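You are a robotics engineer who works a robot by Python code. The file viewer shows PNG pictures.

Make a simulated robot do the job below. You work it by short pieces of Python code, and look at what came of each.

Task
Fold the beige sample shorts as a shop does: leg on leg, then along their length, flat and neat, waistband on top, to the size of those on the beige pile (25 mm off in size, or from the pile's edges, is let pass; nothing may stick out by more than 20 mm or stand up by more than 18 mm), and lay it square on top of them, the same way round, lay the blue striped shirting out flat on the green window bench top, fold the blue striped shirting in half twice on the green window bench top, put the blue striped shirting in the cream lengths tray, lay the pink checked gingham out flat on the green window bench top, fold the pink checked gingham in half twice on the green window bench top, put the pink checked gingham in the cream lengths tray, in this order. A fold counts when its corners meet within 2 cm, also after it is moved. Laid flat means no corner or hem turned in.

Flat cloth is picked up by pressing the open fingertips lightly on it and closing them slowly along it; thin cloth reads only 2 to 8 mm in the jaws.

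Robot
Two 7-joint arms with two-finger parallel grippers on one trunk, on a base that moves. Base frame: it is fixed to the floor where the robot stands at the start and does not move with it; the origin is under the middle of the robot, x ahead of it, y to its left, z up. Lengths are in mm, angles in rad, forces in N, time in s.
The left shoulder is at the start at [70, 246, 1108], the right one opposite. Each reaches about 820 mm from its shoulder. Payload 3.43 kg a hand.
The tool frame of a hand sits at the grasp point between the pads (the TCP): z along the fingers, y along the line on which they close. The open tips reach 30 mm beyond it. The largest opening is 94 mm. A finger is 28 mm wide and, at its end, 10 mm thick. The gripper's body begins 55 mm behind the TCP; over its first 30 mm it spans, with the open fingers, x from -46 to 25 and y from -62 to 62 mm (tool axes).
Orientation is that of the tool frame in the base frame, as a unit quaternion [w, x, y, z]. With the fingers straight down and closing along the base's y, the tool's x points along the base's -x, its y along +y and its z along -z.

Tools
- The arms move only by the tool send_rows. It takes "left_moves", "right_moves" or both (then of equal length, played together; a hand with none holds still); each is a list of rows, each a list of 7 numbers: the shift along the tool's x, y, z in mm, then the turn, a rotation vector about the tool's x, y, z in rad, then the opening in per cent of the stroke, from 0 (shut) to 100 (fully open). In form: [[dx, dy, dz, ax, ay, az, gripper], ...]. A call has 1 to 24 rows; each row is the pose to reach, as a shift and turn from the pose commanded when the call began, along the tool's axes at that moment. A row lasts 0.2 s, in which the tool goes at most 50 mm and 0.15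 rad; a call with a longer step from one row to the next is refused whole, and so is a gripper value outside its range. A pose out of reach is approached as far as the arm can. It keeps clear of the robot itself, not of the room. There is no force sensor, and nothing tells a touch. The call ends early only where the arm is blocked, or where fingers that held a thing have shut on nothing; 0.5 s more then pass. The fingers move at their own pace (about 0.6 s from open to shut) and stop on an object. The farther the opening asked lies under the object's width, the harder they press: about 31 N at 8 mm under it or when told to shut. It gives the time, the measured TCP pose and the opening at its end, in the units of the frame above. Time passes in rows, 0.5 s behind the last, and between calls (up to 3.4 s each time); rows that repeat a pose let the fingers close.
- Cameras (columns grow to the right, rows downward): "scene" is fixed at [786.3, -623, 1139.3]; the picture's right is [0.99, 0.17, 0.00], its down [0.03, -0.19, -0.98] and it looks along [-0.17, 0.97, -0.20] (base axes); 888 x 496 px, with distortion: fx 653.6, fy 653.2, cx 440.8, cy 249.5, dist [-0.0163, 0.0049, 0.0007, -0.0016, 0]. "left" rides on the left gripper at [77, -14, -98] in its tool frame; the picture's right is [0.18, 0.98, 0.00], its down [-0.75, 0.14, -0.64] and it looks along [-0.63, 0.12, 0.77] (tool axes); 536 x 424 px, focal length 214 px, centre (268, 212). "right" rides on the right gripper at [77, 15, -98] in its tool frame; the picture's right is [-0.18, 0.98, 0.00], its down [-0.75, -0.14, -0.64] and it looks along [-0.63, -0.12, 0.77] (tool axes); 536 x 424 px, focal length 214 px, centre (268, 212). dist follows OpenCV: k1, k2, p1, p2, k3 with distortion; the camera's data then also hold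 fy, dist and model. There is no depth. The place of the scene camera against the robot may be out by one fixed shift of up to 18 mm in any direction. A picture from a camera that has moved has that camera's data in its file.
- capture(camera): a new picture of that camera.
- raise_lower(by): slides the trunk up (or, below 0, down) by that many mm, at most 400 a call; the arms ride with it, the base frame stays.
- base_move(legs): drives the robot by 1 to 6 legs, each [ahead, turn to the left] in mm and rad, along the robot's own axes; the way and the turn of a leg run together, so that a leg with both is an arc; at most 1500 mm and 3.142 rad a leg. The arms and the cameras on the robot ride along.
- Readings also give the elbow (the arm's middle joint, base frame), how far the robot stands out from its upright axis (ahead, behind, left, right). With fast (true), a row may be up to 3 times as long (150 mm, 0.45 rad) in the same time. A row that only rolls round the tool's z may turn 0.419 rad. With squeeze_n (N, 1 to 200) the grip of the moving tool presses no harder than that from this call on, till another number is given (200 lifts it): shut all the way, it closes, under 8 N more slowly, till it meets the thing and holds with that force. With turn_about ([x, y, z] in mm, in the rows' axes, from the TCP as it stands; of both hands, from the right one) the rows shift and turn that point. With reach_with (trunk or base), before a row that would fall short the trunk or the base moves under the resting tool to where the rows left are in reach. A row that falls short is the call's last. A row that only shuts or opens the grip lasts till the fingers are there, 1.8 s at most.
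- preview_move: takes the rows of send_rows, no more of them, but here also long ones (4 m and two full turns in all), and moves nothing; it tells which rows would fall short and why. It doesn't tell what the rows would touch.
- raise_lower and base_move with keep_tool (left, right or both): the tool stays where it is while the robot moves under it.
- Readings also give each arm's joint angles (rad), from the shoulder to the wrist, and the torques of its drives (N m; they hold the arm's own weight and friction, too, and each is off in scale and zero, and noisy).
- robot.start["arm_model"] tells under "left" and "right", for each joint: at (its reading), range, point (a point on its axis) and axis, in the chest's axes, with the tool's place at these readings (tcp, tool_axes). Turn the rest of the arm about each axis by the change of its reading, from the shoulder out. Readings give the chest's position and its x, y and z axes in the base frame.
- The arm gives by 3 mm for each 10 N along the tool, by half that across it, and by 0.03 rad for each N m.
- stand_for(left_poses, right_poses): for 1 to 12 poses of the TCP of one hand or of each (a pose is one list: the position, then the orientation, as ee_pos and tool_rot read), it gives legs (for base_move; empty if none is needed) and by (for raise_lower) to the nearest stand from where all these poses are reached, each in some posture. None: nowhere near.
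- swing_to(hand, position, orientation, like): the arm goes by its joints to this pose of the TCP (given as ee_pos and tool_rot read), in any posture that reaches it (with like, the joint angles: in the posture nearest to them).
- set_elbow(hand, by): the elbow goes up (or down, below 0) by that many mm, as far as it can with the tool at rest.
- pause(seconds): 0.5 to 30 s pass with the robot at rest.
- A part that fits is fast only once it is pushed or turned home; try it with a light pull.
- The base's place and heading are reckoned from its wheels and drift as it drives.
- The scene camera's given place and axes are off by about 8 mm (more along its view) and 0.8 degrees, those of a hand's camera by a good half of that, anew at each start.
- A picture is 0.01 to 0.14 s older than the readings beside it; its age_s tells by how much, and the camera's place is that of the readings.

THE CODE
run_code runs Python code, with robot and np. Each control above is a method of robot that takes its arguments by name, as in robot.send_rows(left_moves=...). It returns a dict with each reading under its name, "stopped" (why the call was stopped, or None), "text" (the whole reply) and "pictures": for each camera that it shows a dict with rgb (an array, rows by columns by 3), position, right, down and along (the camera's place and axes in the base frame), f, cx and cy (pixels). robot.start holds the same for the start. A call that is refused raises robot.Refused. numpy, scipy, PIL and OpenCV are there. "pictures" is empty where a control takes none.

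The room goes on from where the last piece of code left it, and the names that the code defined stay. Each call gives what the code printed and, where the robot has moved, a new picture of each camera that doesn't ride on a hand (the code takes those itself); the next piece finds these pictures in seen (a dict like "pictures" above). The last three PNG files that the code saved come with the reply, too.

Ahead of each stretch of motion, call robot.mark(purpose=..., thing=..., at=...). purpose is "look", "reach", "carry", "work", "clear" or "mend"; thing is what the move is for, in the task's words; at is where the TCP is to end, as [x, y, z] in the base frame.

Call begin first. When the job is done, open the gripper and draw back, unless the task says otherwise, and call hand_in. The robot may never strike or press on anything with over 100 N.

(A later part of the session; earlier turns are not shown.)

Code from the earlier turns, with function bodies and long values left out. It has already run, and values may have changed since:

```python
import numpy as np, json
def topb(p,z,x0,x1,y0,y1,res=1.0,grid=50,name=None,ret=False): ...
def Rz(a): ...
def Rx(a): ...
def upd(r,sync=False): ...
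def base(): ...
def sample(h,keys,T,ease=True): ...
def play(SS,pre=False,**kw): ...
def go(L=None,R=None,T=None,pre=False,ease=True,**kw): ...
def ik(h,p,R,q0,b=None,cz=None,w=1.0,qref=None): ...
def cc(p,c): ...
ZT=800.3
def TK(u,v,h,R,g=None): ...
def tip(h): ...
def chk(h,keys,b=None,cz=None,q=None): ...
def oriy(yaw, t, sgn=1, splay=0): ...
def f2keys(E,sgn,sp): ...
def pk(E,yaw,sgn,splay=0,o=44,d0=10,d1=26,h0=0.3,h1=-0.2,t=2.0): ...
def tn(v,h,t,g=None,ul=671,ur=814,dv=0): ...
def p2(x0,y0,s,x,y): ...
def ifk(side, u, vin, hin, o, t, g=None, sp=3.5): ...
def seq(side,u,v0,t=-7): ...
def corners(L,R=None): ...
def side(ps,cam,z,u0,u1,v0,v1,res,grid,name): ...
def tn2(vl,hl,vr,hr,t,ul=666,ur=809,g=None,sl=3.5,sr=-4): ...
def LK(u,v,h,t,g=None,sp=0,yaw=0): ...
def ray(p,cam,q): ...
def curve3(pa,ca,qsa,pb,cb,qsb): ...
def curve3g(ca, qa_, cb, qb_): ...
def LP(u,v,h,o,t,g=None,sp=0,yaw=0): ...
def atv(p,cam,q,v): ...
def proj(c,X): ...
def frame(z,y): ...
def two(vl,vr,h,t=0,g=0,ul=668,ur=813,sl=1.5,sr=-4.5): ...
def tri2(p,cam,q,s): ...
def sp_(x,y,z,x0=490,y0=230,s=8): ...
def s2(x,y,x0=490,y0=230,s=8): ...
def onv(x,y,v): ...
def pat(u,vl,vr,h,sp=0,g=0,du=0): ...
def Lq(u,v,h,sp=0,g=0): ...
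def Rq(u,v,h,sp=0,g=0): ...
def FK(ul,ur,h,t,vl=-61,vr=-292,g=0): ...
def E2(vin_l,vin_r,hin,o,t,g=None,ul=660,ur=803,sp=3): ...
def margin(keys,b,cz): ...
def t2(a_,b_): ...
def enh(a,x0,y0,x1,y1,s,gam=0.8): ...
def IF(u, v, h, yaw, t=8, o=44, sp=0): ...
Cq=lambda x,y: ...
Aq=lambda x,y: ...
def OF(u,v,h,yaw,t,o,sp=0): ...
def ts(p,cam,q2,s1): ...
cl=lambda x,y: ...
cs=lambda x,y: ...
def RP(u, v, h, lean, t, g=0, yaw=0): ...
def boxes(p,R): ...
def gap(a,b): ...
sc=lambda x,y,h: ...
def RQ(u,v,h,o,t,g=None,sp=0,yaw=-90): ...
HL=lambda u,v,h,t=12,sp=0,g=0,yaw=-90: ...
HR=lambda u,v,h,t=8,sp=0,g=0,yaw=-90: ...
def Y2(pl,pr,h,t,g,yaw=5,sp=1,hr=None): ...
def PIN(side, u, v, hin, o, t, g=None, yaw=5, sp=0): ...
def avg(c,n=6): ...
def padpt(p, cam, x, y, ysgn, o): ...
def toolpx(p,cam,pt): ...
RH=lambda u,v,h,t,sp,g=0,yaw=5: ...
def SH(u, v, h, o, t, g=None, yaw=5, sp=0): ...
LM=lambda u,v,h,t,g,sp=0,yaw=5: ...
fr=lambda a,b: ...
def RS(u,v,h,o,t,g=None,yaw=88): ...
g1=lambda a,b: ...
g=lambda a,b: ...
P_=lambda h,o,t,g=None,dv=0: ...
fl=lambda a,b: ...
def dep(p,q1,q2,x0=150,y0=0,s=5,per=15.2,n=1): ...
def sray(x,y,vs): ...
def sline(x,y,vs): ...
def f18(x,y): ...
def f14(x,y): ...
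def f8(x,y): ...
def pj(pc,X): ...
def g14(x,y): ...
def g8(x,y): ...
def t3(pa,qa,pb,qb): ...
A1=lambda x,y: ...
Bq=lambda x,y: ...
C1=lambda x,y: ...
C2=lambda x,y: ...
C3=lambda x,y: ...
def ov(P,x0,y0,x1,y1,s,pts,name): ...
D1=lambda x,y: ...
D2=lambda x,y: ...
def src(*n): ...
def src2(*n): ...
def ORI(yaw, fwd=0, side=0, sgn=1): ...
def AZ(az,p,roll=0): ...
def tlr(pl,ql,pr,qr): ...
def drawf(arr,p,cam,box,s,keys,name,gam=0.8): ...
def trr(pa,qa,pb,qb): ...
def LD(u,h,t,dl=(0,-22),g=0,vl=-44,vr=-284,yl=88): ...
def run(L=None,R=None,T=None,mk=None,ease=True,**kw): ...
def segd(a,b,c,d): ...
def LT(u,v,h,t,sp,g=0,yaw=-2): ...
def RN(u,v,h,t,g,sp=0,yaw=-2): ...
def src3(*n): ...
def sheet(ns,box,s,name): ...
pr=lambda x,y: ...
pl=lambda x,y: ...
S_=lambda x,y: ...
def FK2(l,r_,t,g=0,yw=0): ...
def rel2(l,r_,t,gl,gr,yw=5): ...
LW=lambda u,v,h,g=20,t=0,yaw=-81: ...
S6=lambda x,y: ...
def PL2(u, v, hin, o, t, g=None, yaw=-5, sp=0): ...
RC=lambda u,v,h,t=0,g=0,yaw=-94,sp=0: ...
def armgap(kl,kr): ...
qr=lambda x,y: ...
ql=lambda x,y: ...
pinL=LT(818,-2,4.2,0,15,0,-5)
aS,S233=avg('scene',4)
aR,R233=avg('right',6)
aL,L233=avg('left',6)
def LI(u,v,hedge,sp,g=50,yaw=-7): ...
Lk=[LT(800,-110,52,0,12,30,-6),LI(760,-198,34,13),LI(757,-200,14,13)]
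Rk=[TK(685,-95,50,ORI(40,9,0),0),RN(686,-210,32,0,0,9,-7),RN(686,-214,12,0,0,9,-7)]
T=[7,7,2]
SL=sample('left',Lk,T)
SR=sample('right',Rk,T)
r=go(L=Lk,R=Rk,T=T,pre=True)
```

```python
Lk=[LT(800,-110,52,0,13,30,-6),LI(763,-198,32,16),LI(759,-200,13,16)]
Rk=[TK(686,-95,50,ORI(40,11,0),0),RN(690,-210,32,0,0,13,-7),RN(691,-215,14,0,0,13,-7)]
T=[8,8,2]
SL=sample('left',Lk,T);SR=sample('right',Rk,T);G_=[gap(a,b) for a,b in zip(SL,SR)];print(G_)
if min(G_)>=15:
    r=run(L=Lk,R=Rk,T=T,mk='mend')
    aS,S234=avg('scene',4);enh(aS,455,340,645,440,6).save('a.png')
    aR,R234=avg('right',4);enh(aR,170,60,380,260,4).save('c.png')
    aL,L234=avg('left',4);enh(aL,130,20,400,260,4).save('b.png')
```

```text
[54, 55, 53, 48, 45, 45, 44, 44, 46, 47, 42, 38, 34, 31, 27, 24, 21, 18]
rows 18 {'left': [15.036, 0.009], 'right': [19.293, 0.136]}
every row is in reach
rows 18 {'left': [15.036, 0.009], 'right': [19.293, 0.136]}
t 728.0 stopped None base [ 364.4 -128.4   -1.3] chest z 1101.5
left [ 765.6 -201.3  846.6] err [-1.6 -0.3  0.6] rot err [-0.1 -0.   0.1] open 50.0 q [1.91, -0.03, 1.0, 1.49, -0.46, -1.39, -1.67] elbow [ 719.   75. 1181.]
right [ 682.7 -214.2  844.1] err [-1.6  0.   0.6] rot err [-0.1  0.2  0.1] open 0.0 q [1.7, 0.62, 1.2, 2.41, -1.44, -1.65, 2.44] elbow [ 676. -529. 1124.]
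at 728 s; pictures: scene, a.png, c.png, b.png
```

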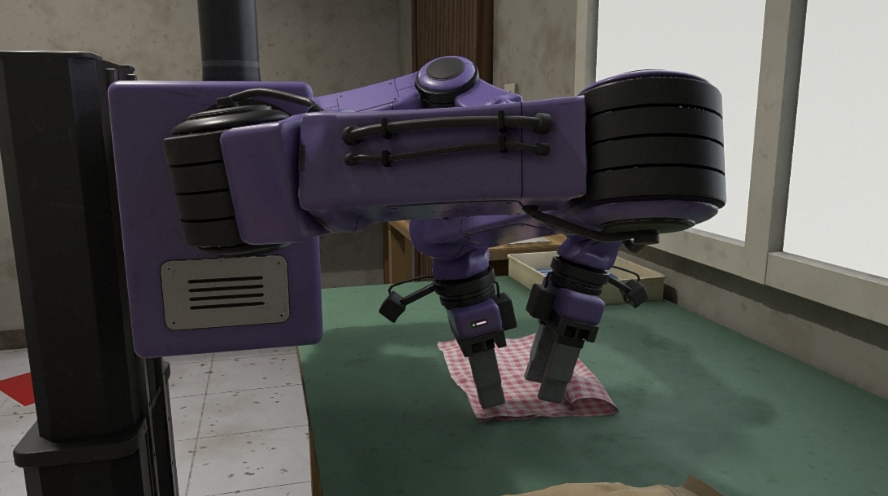

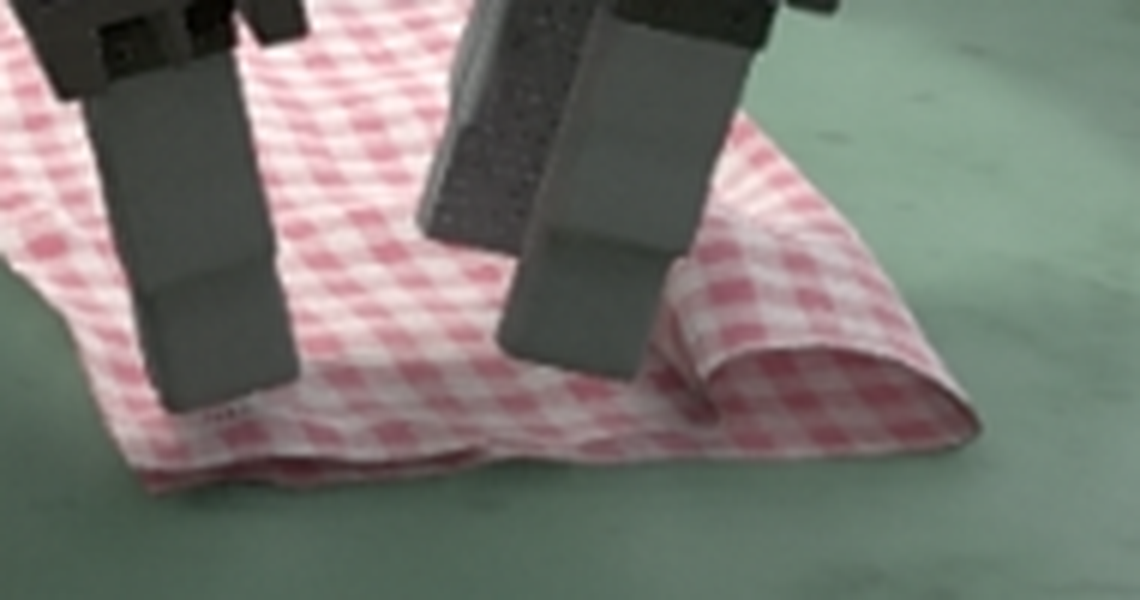

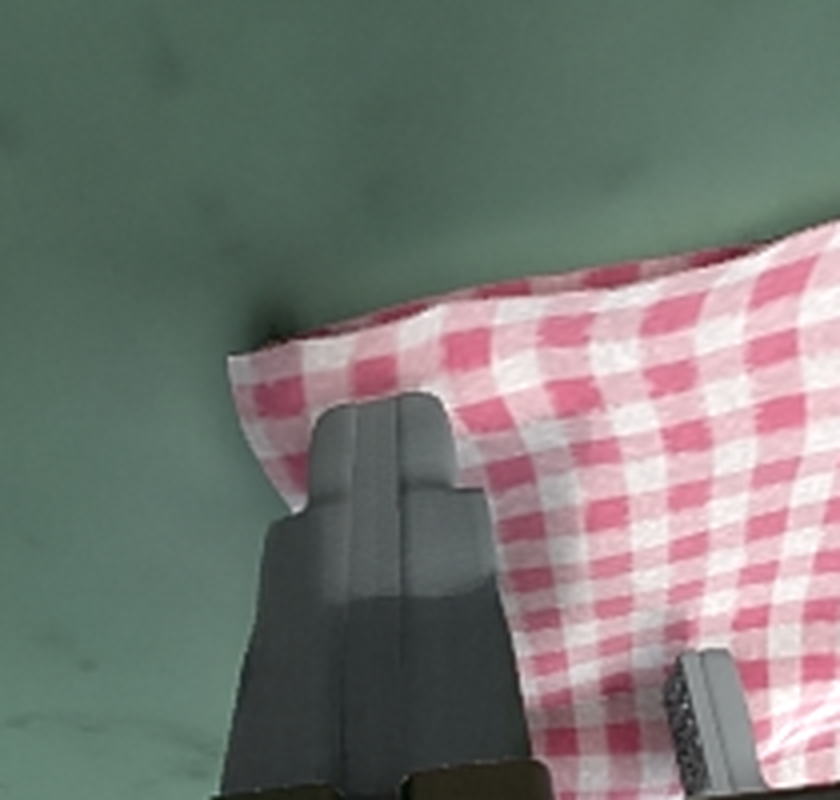

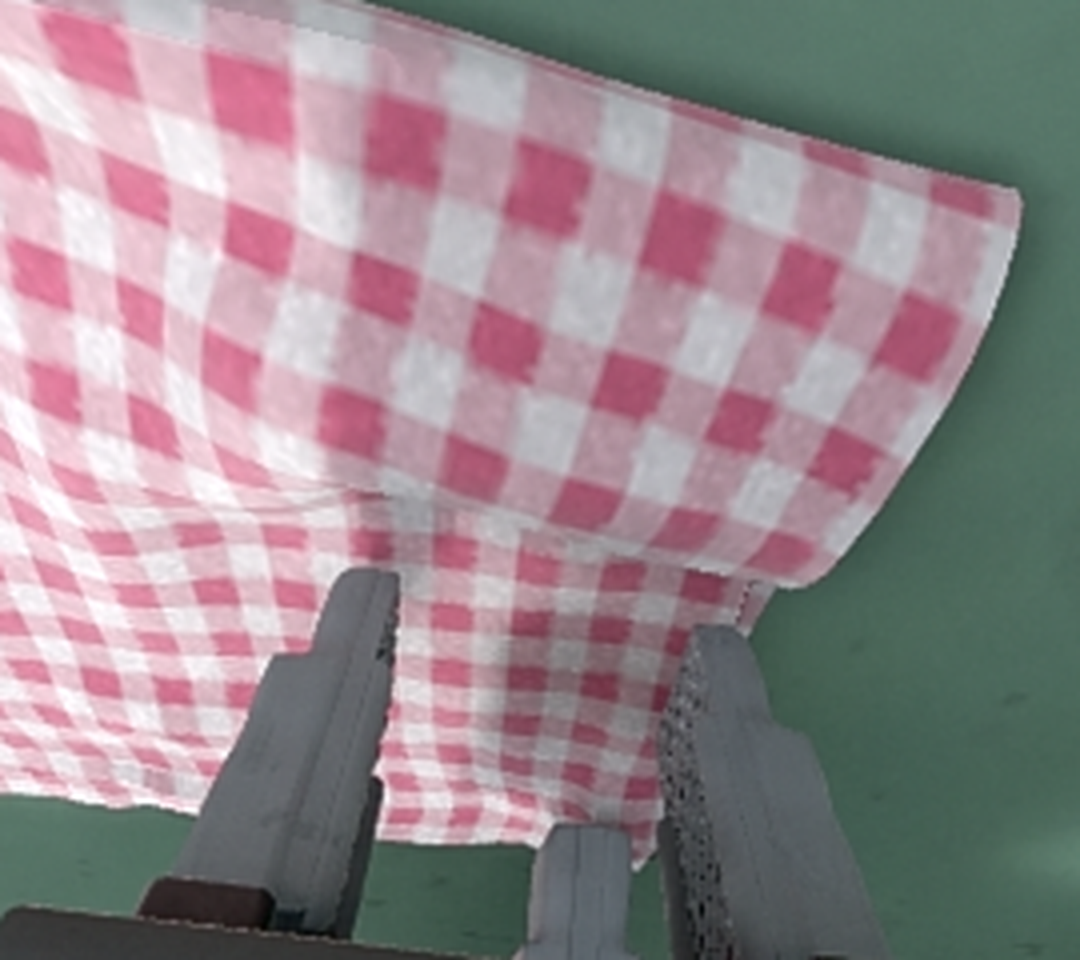

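```python
import inspect
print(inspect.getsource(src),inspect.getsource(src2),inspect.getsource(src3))
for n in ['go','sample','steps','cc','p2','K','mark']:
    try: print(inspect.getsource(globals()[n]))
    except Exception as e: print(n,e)
aS,pS=avg('scene',4);aL,pL=avg('left',4);aR,pR=avg('right',4)
enh(aS,300,150,888,420,2).save('a.png');enh(aL,0,0,536,424,2).save('b.png');enh(aR,0,0,536,424,2).save('c.png')
print(tip('left'),tip('right'),base())
```

```text
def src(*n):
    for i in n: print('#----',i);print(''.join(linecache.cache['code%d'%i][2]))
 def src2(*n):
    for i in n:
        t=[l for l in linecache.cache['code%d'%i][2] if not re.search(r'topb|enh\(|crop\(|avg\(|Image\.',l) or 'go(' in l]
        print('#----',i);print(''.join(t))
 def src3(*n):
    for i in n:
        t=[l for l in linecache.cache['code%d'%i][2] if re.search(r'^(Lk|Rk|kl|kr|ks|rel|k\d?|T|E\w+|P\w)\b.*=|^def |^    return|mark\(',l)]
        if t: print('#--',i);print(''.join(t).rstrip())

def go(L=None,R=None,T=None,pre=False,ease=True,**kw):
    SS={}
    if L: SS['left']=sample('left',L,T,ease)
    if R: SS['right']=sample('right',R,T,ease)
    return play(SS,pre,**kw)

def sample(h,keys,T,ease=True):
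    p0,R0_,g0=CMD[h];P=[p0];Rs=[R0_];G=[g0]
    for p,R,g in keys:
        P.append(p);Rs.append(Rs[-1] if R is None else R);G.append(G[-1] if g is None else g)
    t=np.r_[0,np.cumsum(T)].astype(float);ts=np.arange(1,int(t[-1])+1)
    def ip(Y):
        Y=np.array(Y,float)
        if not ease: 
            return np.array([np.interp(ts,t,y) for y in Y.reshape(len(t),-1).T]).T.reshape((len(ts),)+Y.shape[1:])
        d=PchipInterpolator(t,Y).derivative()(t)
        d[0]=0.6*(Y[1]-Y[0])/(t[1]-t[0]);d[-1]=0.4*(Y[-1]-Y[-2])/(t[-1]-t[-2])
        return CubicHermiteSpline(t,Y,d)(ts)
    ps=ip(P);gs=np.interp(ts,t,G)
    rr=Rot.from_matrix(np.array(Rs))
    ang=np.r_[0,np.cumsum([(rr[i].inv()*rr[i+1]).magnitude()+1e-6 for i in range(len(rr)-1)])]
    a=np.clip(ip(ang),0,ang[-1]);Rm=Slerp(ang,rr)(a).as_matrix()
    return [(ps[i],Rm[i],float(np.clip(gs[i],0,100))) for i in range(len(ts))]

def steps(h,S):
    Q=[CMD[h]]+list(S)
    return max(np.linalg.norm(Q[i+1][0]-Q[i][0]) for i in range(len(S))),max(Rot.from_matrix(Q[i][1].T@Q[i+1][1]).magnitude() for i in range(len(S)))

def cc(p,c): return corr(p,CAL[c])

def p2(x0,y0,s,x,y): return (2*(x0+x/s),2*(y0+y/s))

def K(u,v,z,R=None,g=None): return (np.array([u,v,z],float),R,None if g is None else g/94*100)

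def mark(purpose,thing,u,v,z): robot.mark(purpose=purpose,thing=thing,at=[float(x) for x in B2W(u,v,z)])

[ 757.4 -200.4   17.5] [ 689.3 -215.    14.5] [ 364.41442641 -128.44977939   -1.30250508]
at 728 s; pictures: a.png, b.png, c.png
```

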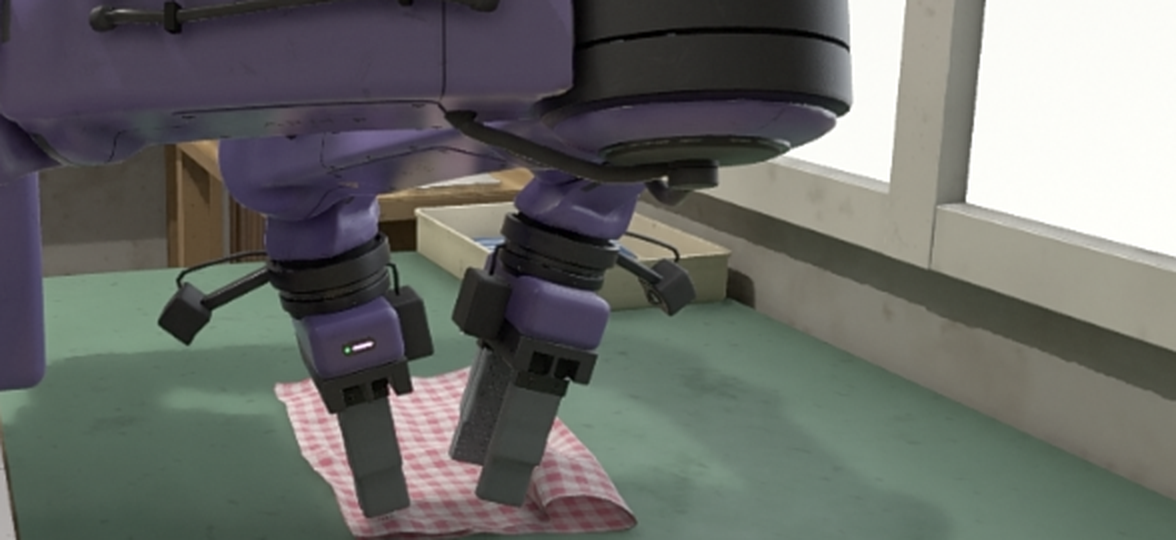

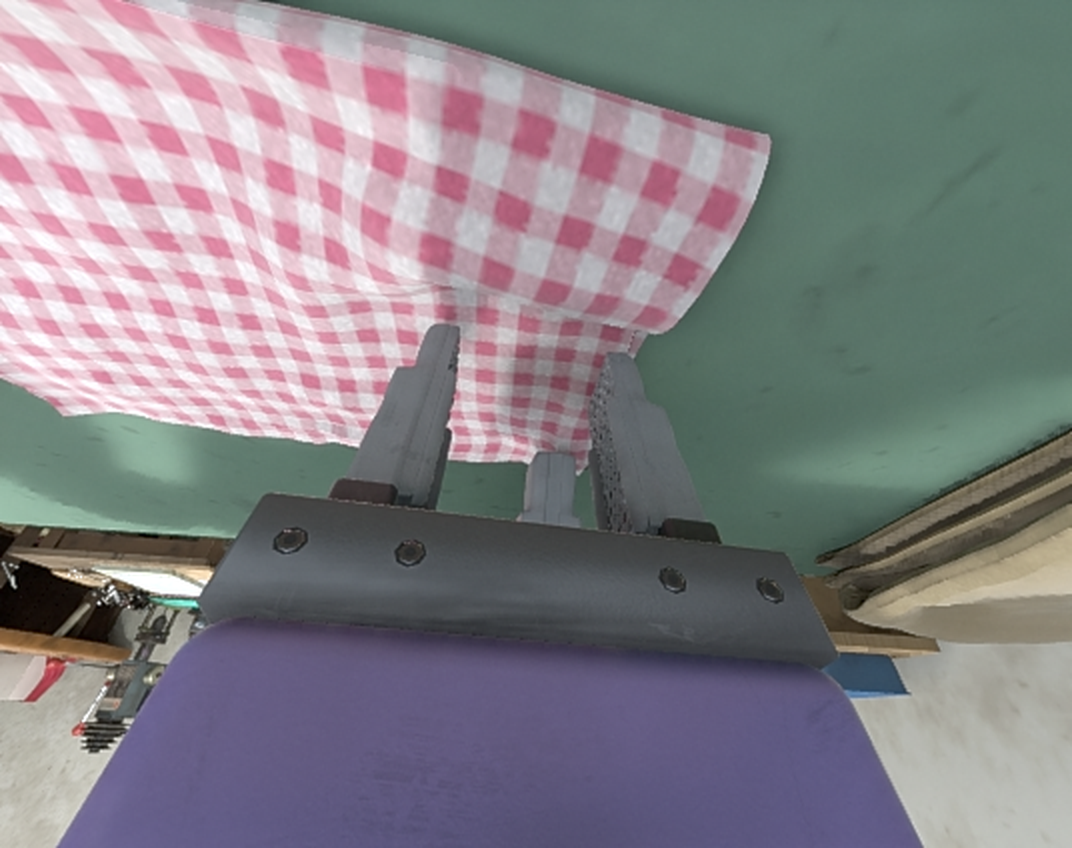

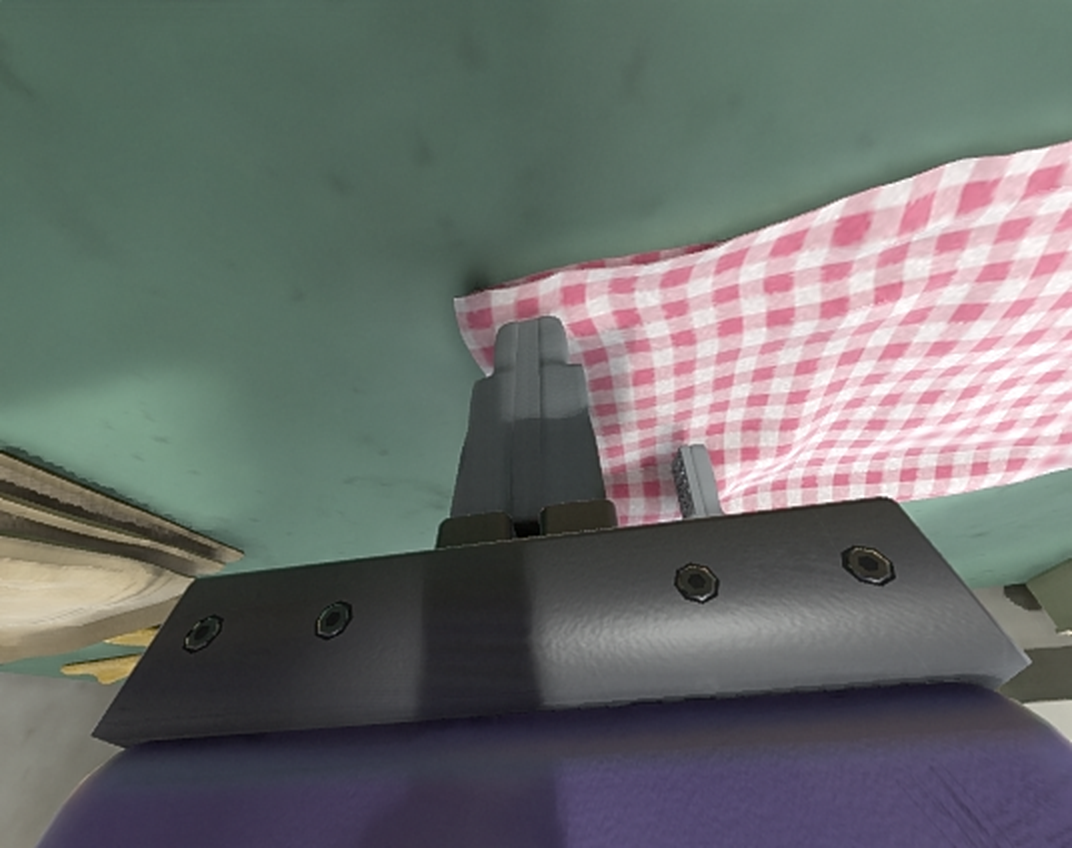

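```python
pinR=RN(691,-215,4.0,0,0,13,-7)
Lk=[LI(760,-200,6,16),LI(763,-200.5,3.5,16),LI(795,-204.5,3.5,13),LI(812,-206.5,3.5,10)]
Rk=[pinR]*4
T=[2,1,5,3]
print([gap(a,b) for a,b in zip(Lk,Rk)],[armgap(a,b) for a,b in zip(Lk,Rk)])
r=run(L=Lk,R=Rk,T=T,mk='mend',ease=False)
print(tip('left'),tip('right'))
aS,S235=avg('scene',4);aL,L235=avg('left',4);aR,R235=avg('right',4)
enh(aS,430,320,680,450,5).save('a.png');enh(aL,0,0,536,300,2).save('b.png');enh(aR,0,0,536,300,2).save('c.png')
```

```text
[20, 22, 49, 61] [(170, 0, 0), (172, 0, 0), (188, 0, 0), (191, 0, 0)]
rows 11 {'left': [6.146, 0.017], 'right': [5.0, 0.0]}
every row is in reach
rows 11 {'left': [6.146, 0.017], 'right': [5.0, 0.0]}
t 730.8 stopped None base [ 364.4 -128.4   -1.3] chest z 1101.8
left [ 816.1 -207.5  836.2] err [-1.1 -0.4  0.4] rot err [ 0.1 -0.   0.1] open 50.0 q [1.86, -0.07, 0.99, 1.33, -0.54, -1.39, -1.72] elbow [ 720.   62. 1167.]
right [ 683.  -214.2  834.3] err [-1.3 -0.   0.8] rot err [-0.1  0.2  0.1] open 0.0 q [1.68, 0.61, 1.18, 2.4, -1.48, -1.63, 2.44] elbow [ 677. -528. 1119.]
[ 811.  -206.8    6.4] [ 689.6 -215.     4.7]
at 731 s; pictures: scene, a.png, b.png, c.png
```

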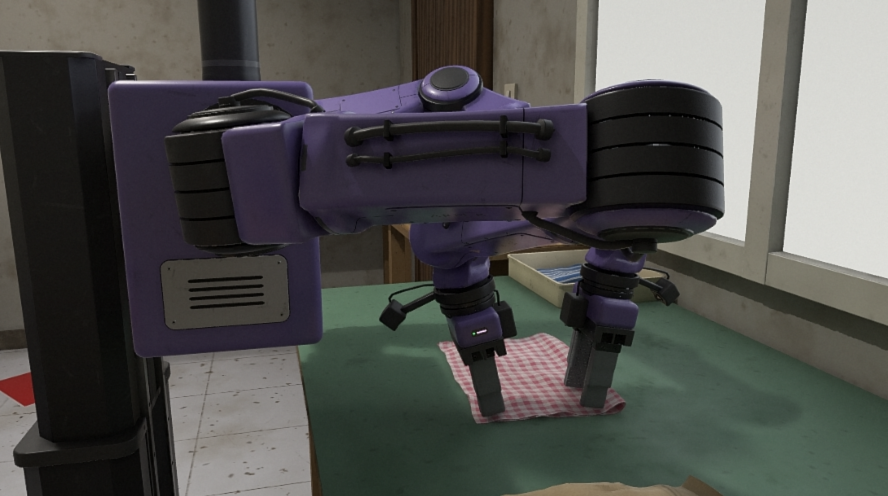

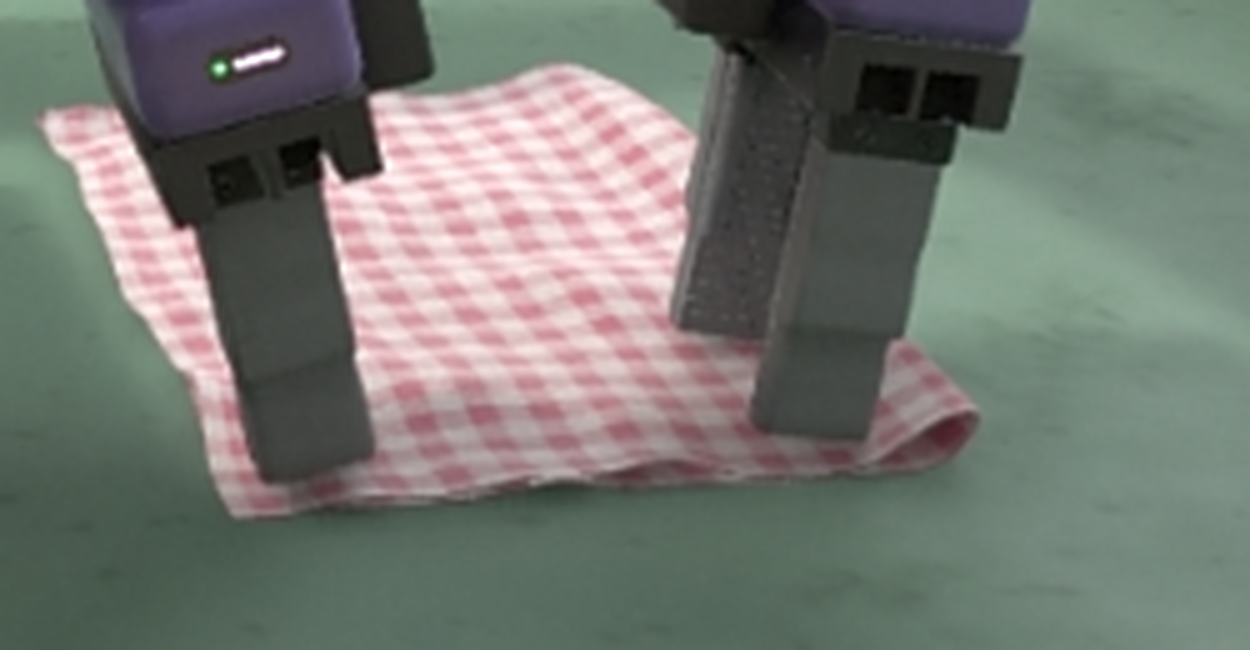

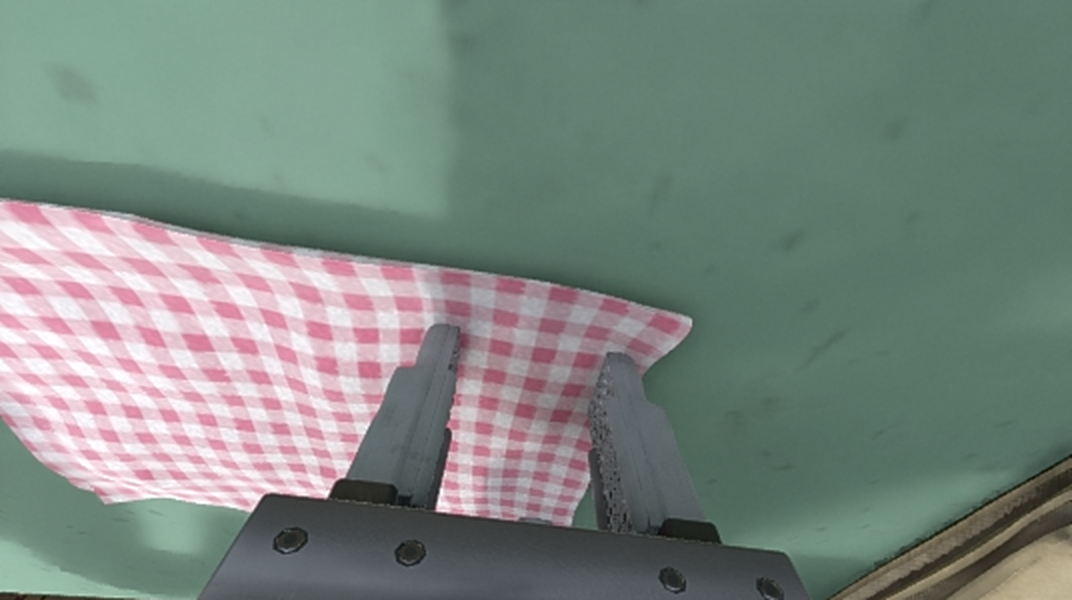

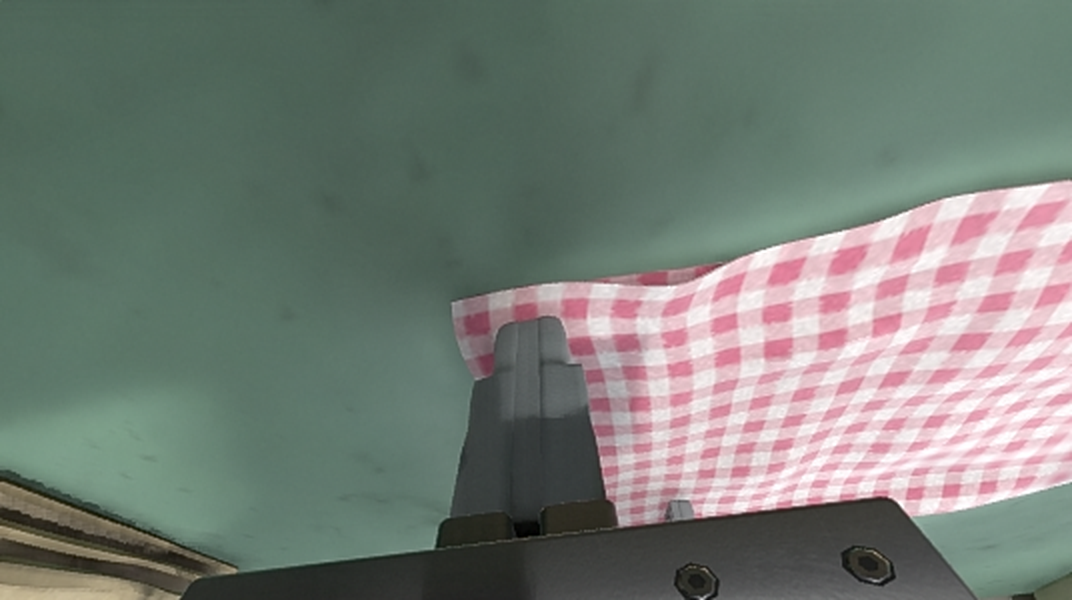

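```python
print('apex',ts(L235,'left',(691,320),(430+976/5,320+412/5)))
enh(aL,250,110,400,230,7).save('b.png');enh(aS,570,380,640,425,14).save('a.png')
topb(cc(L235,'left'),ZT+8,640,920,-300,80,2.5,50,'c')
```

```text
apex (array([ 844.4, -253.8,   15.2]), [0.3, 0.3])
at 731 s; pictures: b.png, a.png, c.png
```

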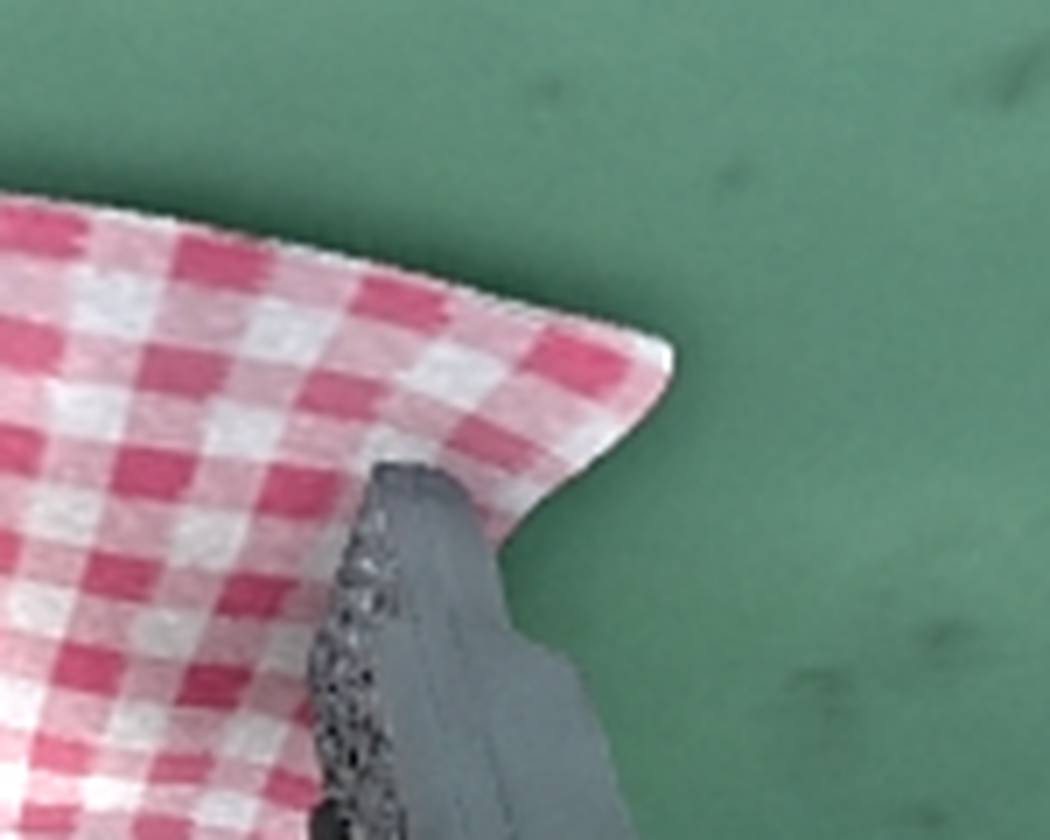

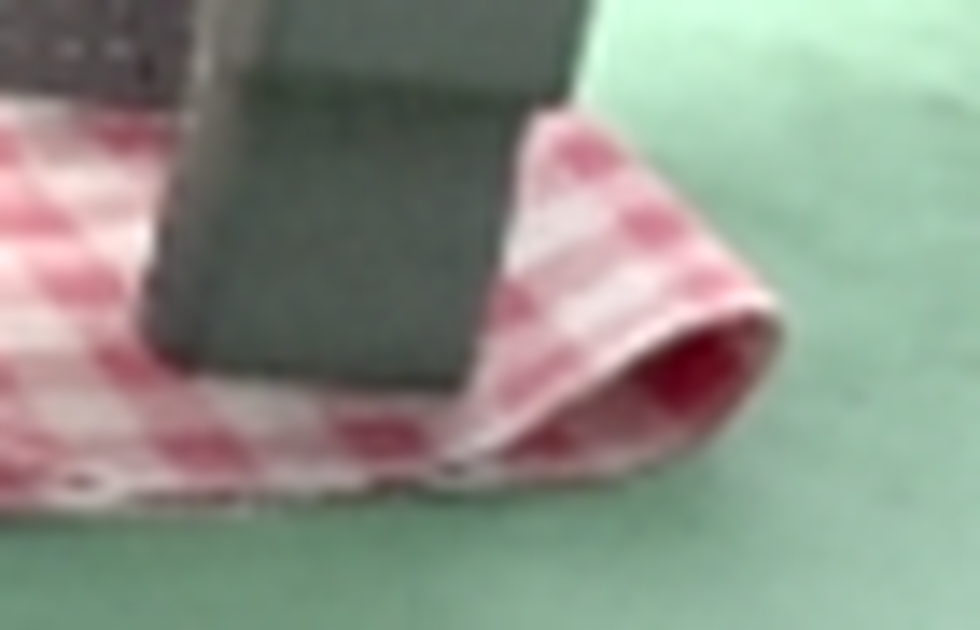

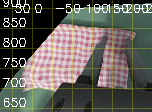

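```python
Lk=[LI(825,-208.2,3.5,1),LI(838,-209.8,3.5,-6),LI(840.5,-210.1,1.6,0),LI(840.5,-210.1,1.6,0)]
Rk=[pinR]*4
T=[3,3,2,3]
print([gap(a,b) for a,b in zip(Lk,Rk)],[armgap(a,b) for a,b in zip(Lk,Rk)])
r=run(L=Lk,R=Rk,T=T,mk='mend',ease=False)
print(tip('left'),tip('right'))
aS,S236=avg('scene',4);aL,L236=avg('left',4);aR,R236=avg('right',4)
enh(aS,430,320,680,450,5).save('a.png');enh(aL,0,0,536,300,2).save('b.png');enh(aR,0,0,536,300,2).save('c.png')
```

```text
[59, 60, 73, 73] [(177, 0, 0), (166, 0, 0), (185, 0, 0), (185, 0, 0)]
rows 11 {'left': [3.248, 0.052], 'right': [0.0, 0.0]}
every row is in reach
rows 11 {'left': [3.248, 0.052], 'right': [0.0, 0.0]}
t 733.1 stopped None base [ 364.4 -128.4   -1.3] chest z 1101.8
left [ 838.8 -210.   832.6] err [-1.7  0.1  0.7] rot err [-0.1 -0.2  0. ] open 50.0 q [1.91, -0.08, 0.94, 1.38, -0.71, -1.22, -1.69] elbow [ 716.   61. 1180.]
right [ 683.  -214.2  834.3] err [-1.3 -0.   0.8] rot err [-0.1  0.2  0.1] open 0.0 q [1.68, 0.61, 1.18, 2.4, -1.48, -1.63, 2.44] elbow [ 677. -528. 1119.]
[ 838.9 -210.     2.3] [ 689.6 -215.     4.7]
at 733 s; pictures: scene, a.png, b.png, c.png
```

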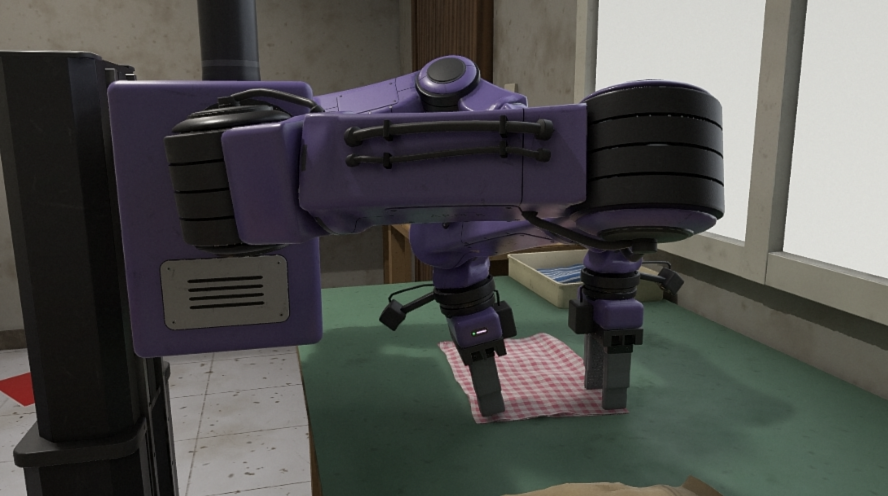

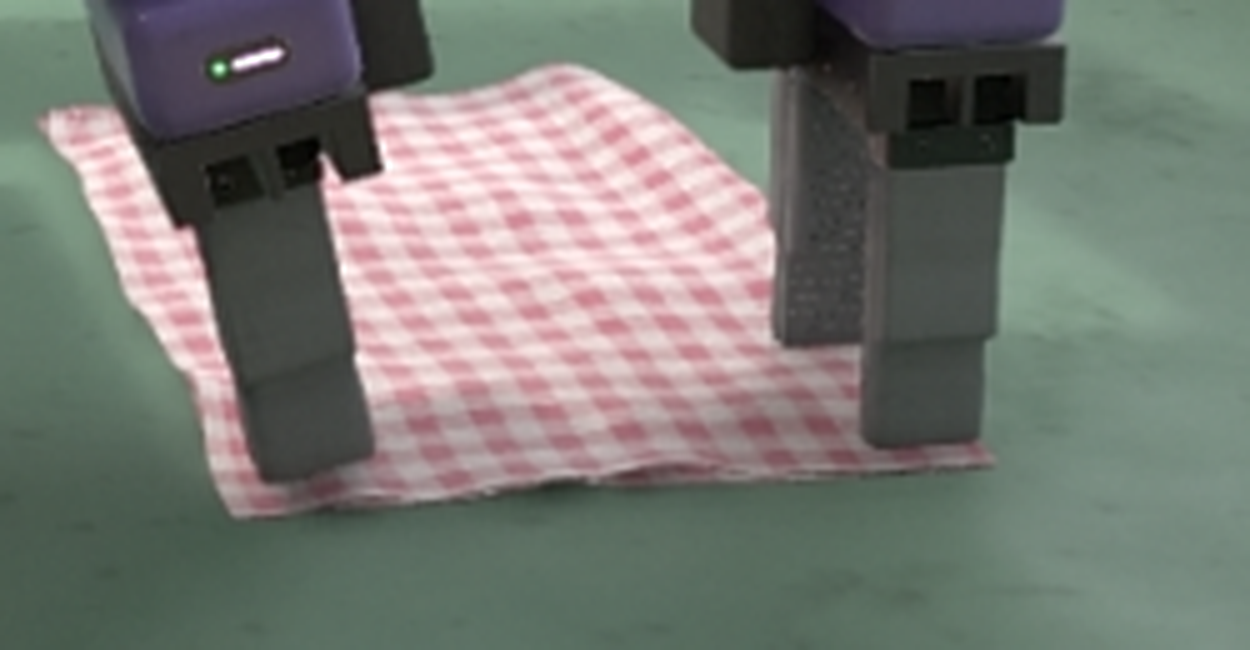

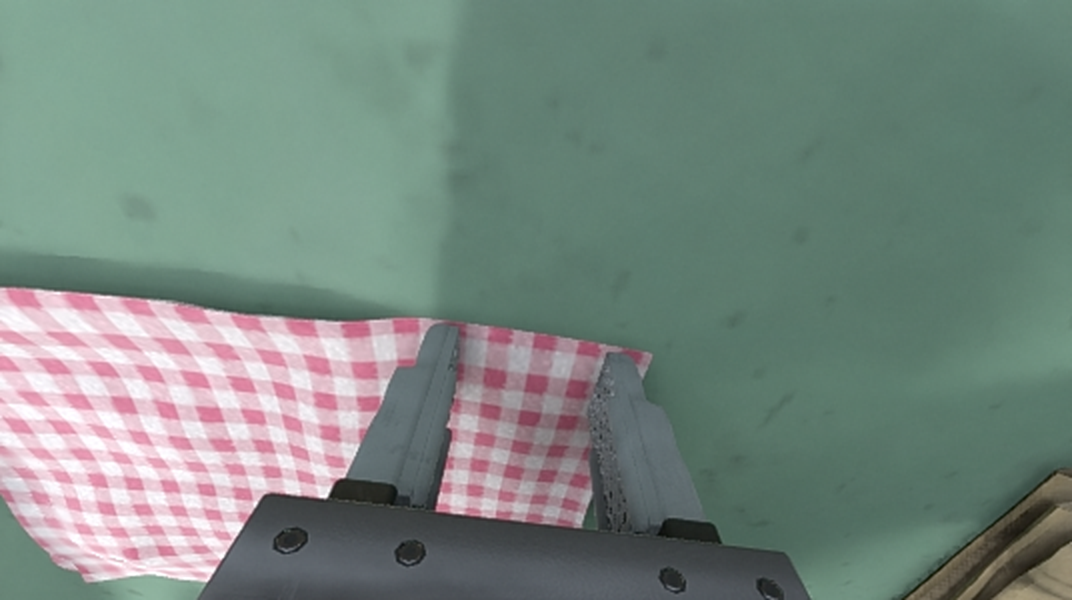

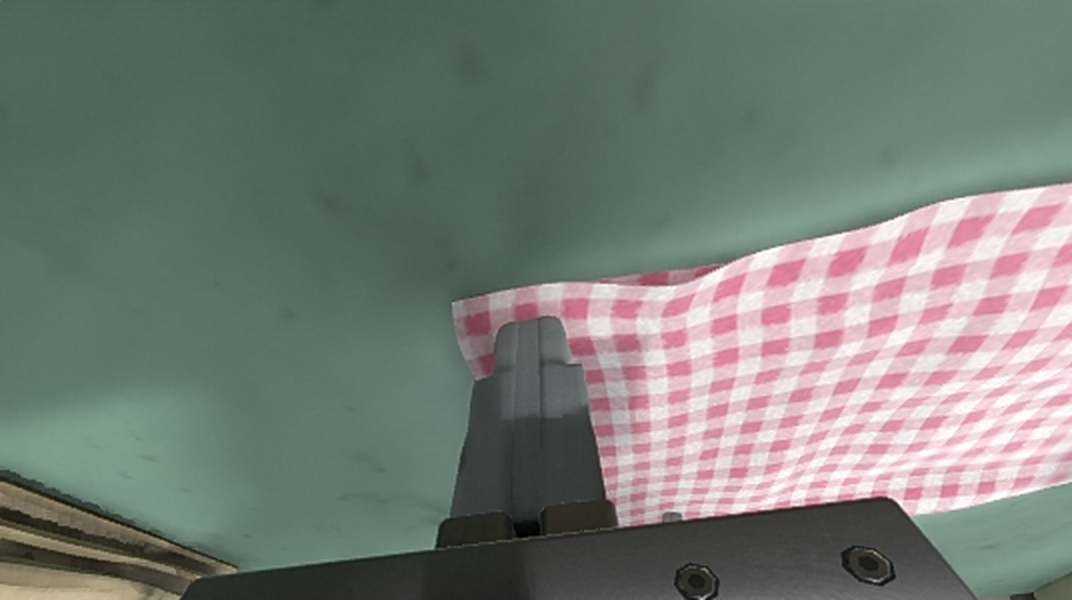

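```python
def PLm(u,v,hin,o,t,g=None,yaw=-7,sp=0):
    # left hand, camera to the window; inner (+v) pad edge at (u,v,hin); t>0 lowers the outer (-v) finger
    y=Rz(yaw)@Rx(t)@np.array([0,1.,0]);m=np.array([u,v,hin])-o/2*y
    return TK(*m,oriy(yaw,t,-1,-sp),o if g is None else g)
k=PLm(836,-233,10,30,3.3);Rk_=k[1];print(Rk_.round(2))
for s in(1,-1): print((k[0]+Rk_@np.array([0,s*15,30])-[0,0,ZT]).round(1))
Lk=[LI(840.5,-210.1,12,0),LI(839,-222,24,0,44),PLm(837,-233,24,32,3.3)]
Rk=[pinR]*3
T=[2,2,2]
print([gap(a,b) for a,b in zip(Lk,Rk)],[armgap(a,b) for a,b in zip(Lk,Rk)])
r=run(L=Lk,R=Rk,T=T,mk='reach')
print(tip('left'),tip('right'))
aS,S237=avg('scene',4);aL,L237=avg('left',4);aR,R237=avg('right',4)
enh(aS,430,320,680,450,5).save('a.png');enh(aL,0,0,536,300,2).save('b.png');enh(aR,0,0,536,300,2).save('c.png')
```

```text
[[ 0.99 -0.12  0.01]
 [-0.12 -0.99  0.06]
 [-0.   -0.06 -1.  ]]
[ 832.3 -262.7    8.3]
[ 836. -233.   10.]
[73, 74, 73] [(187, 0, 0), (185, 0, 0), (169, 0, 0)]
rows 6 {'left': [15.116, 0.032], 'right': [0.0, 0.0]}
every row is in reach
rows 6 {'left': [15.116, 0.032], 'right': [0.0, 0.0]}
t 734.9 stopped None base [ 364.4 -128.4   -1.3] chest z 1101.8
left [ 833.3 -250.6  853.9] err [-1.5 -0.   0.6] rot err [-0.1 -0.   0. ] open 32.1 q [1.92, -0.23, 0.96, 1.22, -0.6, -1.36, -1.64] elbow [ 704.   17. 1180.]
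right [ 683.  -214.1  834.3] err [-1.3  0.1  0.8] rot err [-0.1  0.2  0.1] open 0.0 q [1.68, 0.61, 1.18, 2.4, -1.48, -1.63, 2.44] elbow [ 677. -528. 1119.]
[ 833.5 -248.9   23.6] [ 689.6 -215.     4.7]
at 735 s; pictures: scene, a.png, b.png, c.png
```

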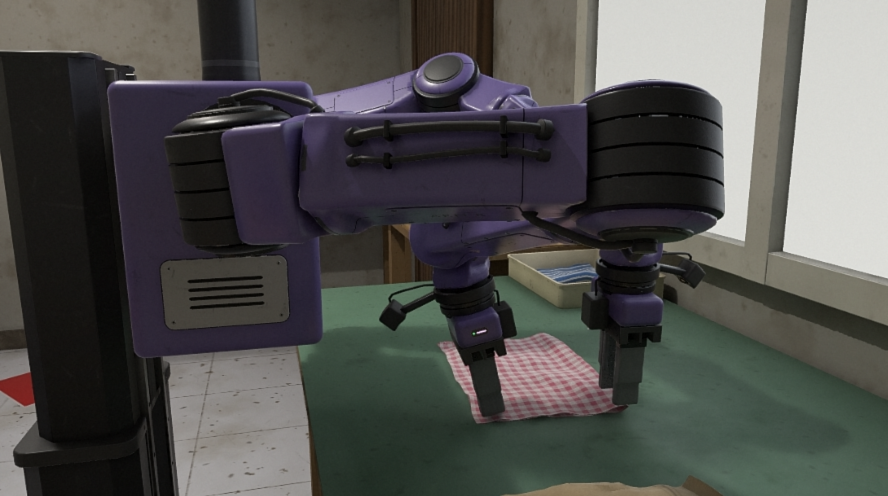

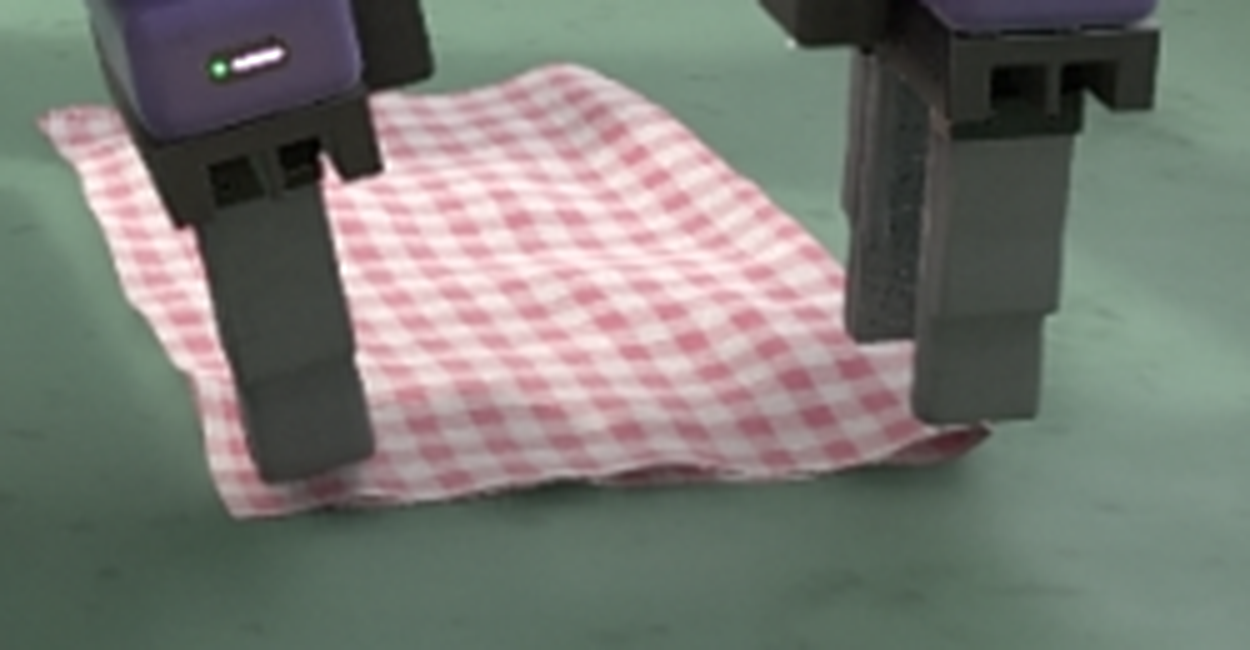

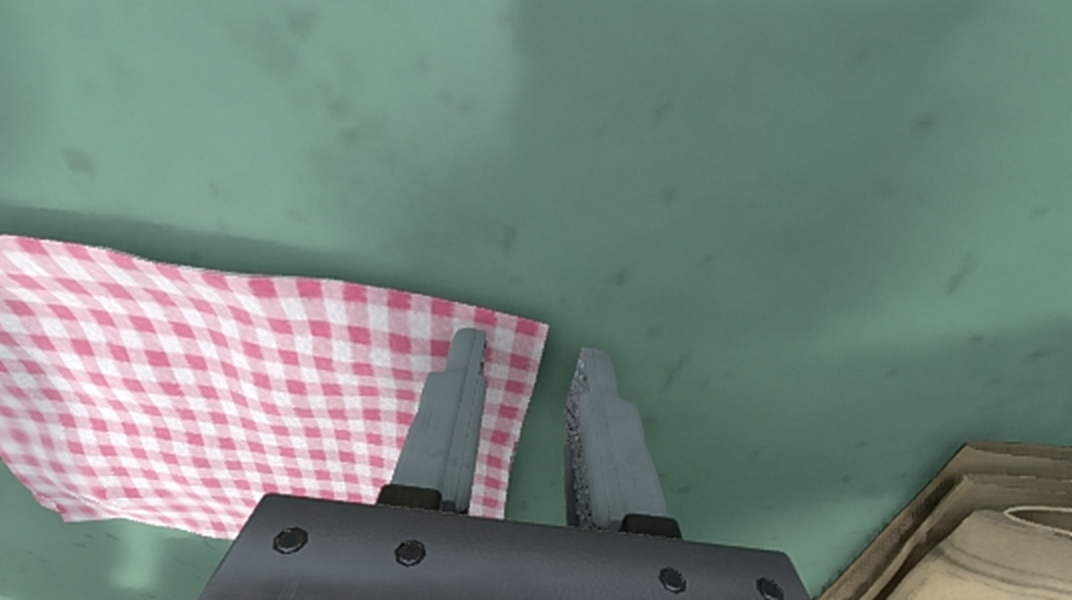

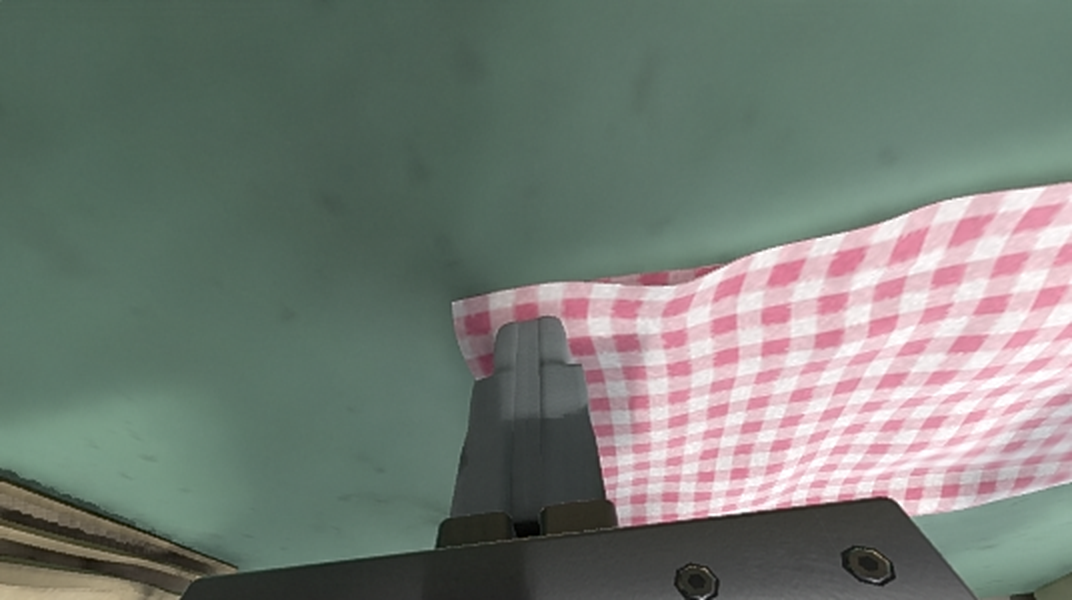

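```python
print('apexR',ts(L237,'left',(548,325),(430+990/5,320+430/5)))
topb(cc(L237,'left'),ZT+6,640,900,-290,70,0.4,20,'a')
enh(aS,560,385,650,425,13).save('b.png')
topb(cc(R237,'right'),ZT+6,640,900,-290,70,0.4,20,'c')
print(robot.start['arm_model']['right'][3]['range'] if isinstance(robot.start['arm_model']['right'],list) else robot.start['arm_model']['right'].keys())
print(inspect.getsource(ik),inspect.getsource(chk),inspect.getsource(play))
```

```text
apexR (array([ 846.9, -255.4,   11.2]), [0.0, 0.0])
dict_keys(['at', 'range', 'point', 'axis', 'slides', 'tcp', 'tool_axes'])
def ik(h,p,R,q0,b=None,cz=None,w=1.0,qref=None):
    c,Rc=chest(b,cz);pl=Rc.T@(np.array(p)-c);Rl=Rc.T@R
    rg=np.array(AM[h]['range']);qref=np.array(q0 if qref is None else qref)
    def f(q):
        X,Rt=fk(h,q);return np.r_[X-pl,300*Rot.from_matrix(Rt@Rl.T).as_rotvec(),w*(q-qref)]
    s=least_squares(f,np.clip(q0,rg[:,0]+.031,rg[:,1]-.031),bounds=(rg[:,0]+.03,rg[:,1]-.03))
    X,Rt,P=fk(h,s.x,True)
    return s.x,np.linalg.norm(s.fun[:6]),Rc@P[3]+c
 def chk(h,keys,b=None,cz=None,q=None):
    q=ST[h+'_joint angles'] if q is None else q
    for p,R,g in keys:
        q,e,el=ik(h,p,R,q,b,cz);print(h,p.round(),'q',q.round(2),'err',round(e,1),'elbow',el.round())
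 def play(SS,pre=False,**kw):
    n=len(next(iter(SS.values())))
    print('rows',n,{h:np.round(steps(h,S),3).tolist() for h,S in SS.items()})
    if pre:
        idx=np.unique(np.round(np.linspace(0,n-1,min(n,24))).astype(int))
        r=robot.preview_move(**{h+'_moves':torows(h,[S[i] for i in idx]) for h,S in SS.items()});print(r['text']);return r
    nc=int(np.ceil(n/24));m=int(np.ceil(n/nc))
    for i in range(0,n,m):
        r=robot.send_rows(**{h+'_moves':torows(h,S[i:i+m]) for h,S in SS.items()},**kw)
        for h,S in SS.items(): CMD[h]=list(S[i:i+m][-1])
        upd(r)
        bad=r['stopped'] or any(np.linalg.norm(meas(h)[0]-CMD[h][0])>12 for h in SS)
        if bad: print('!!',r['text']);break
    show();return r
at 735 s; pictures: a.png, b.png, c.png
```

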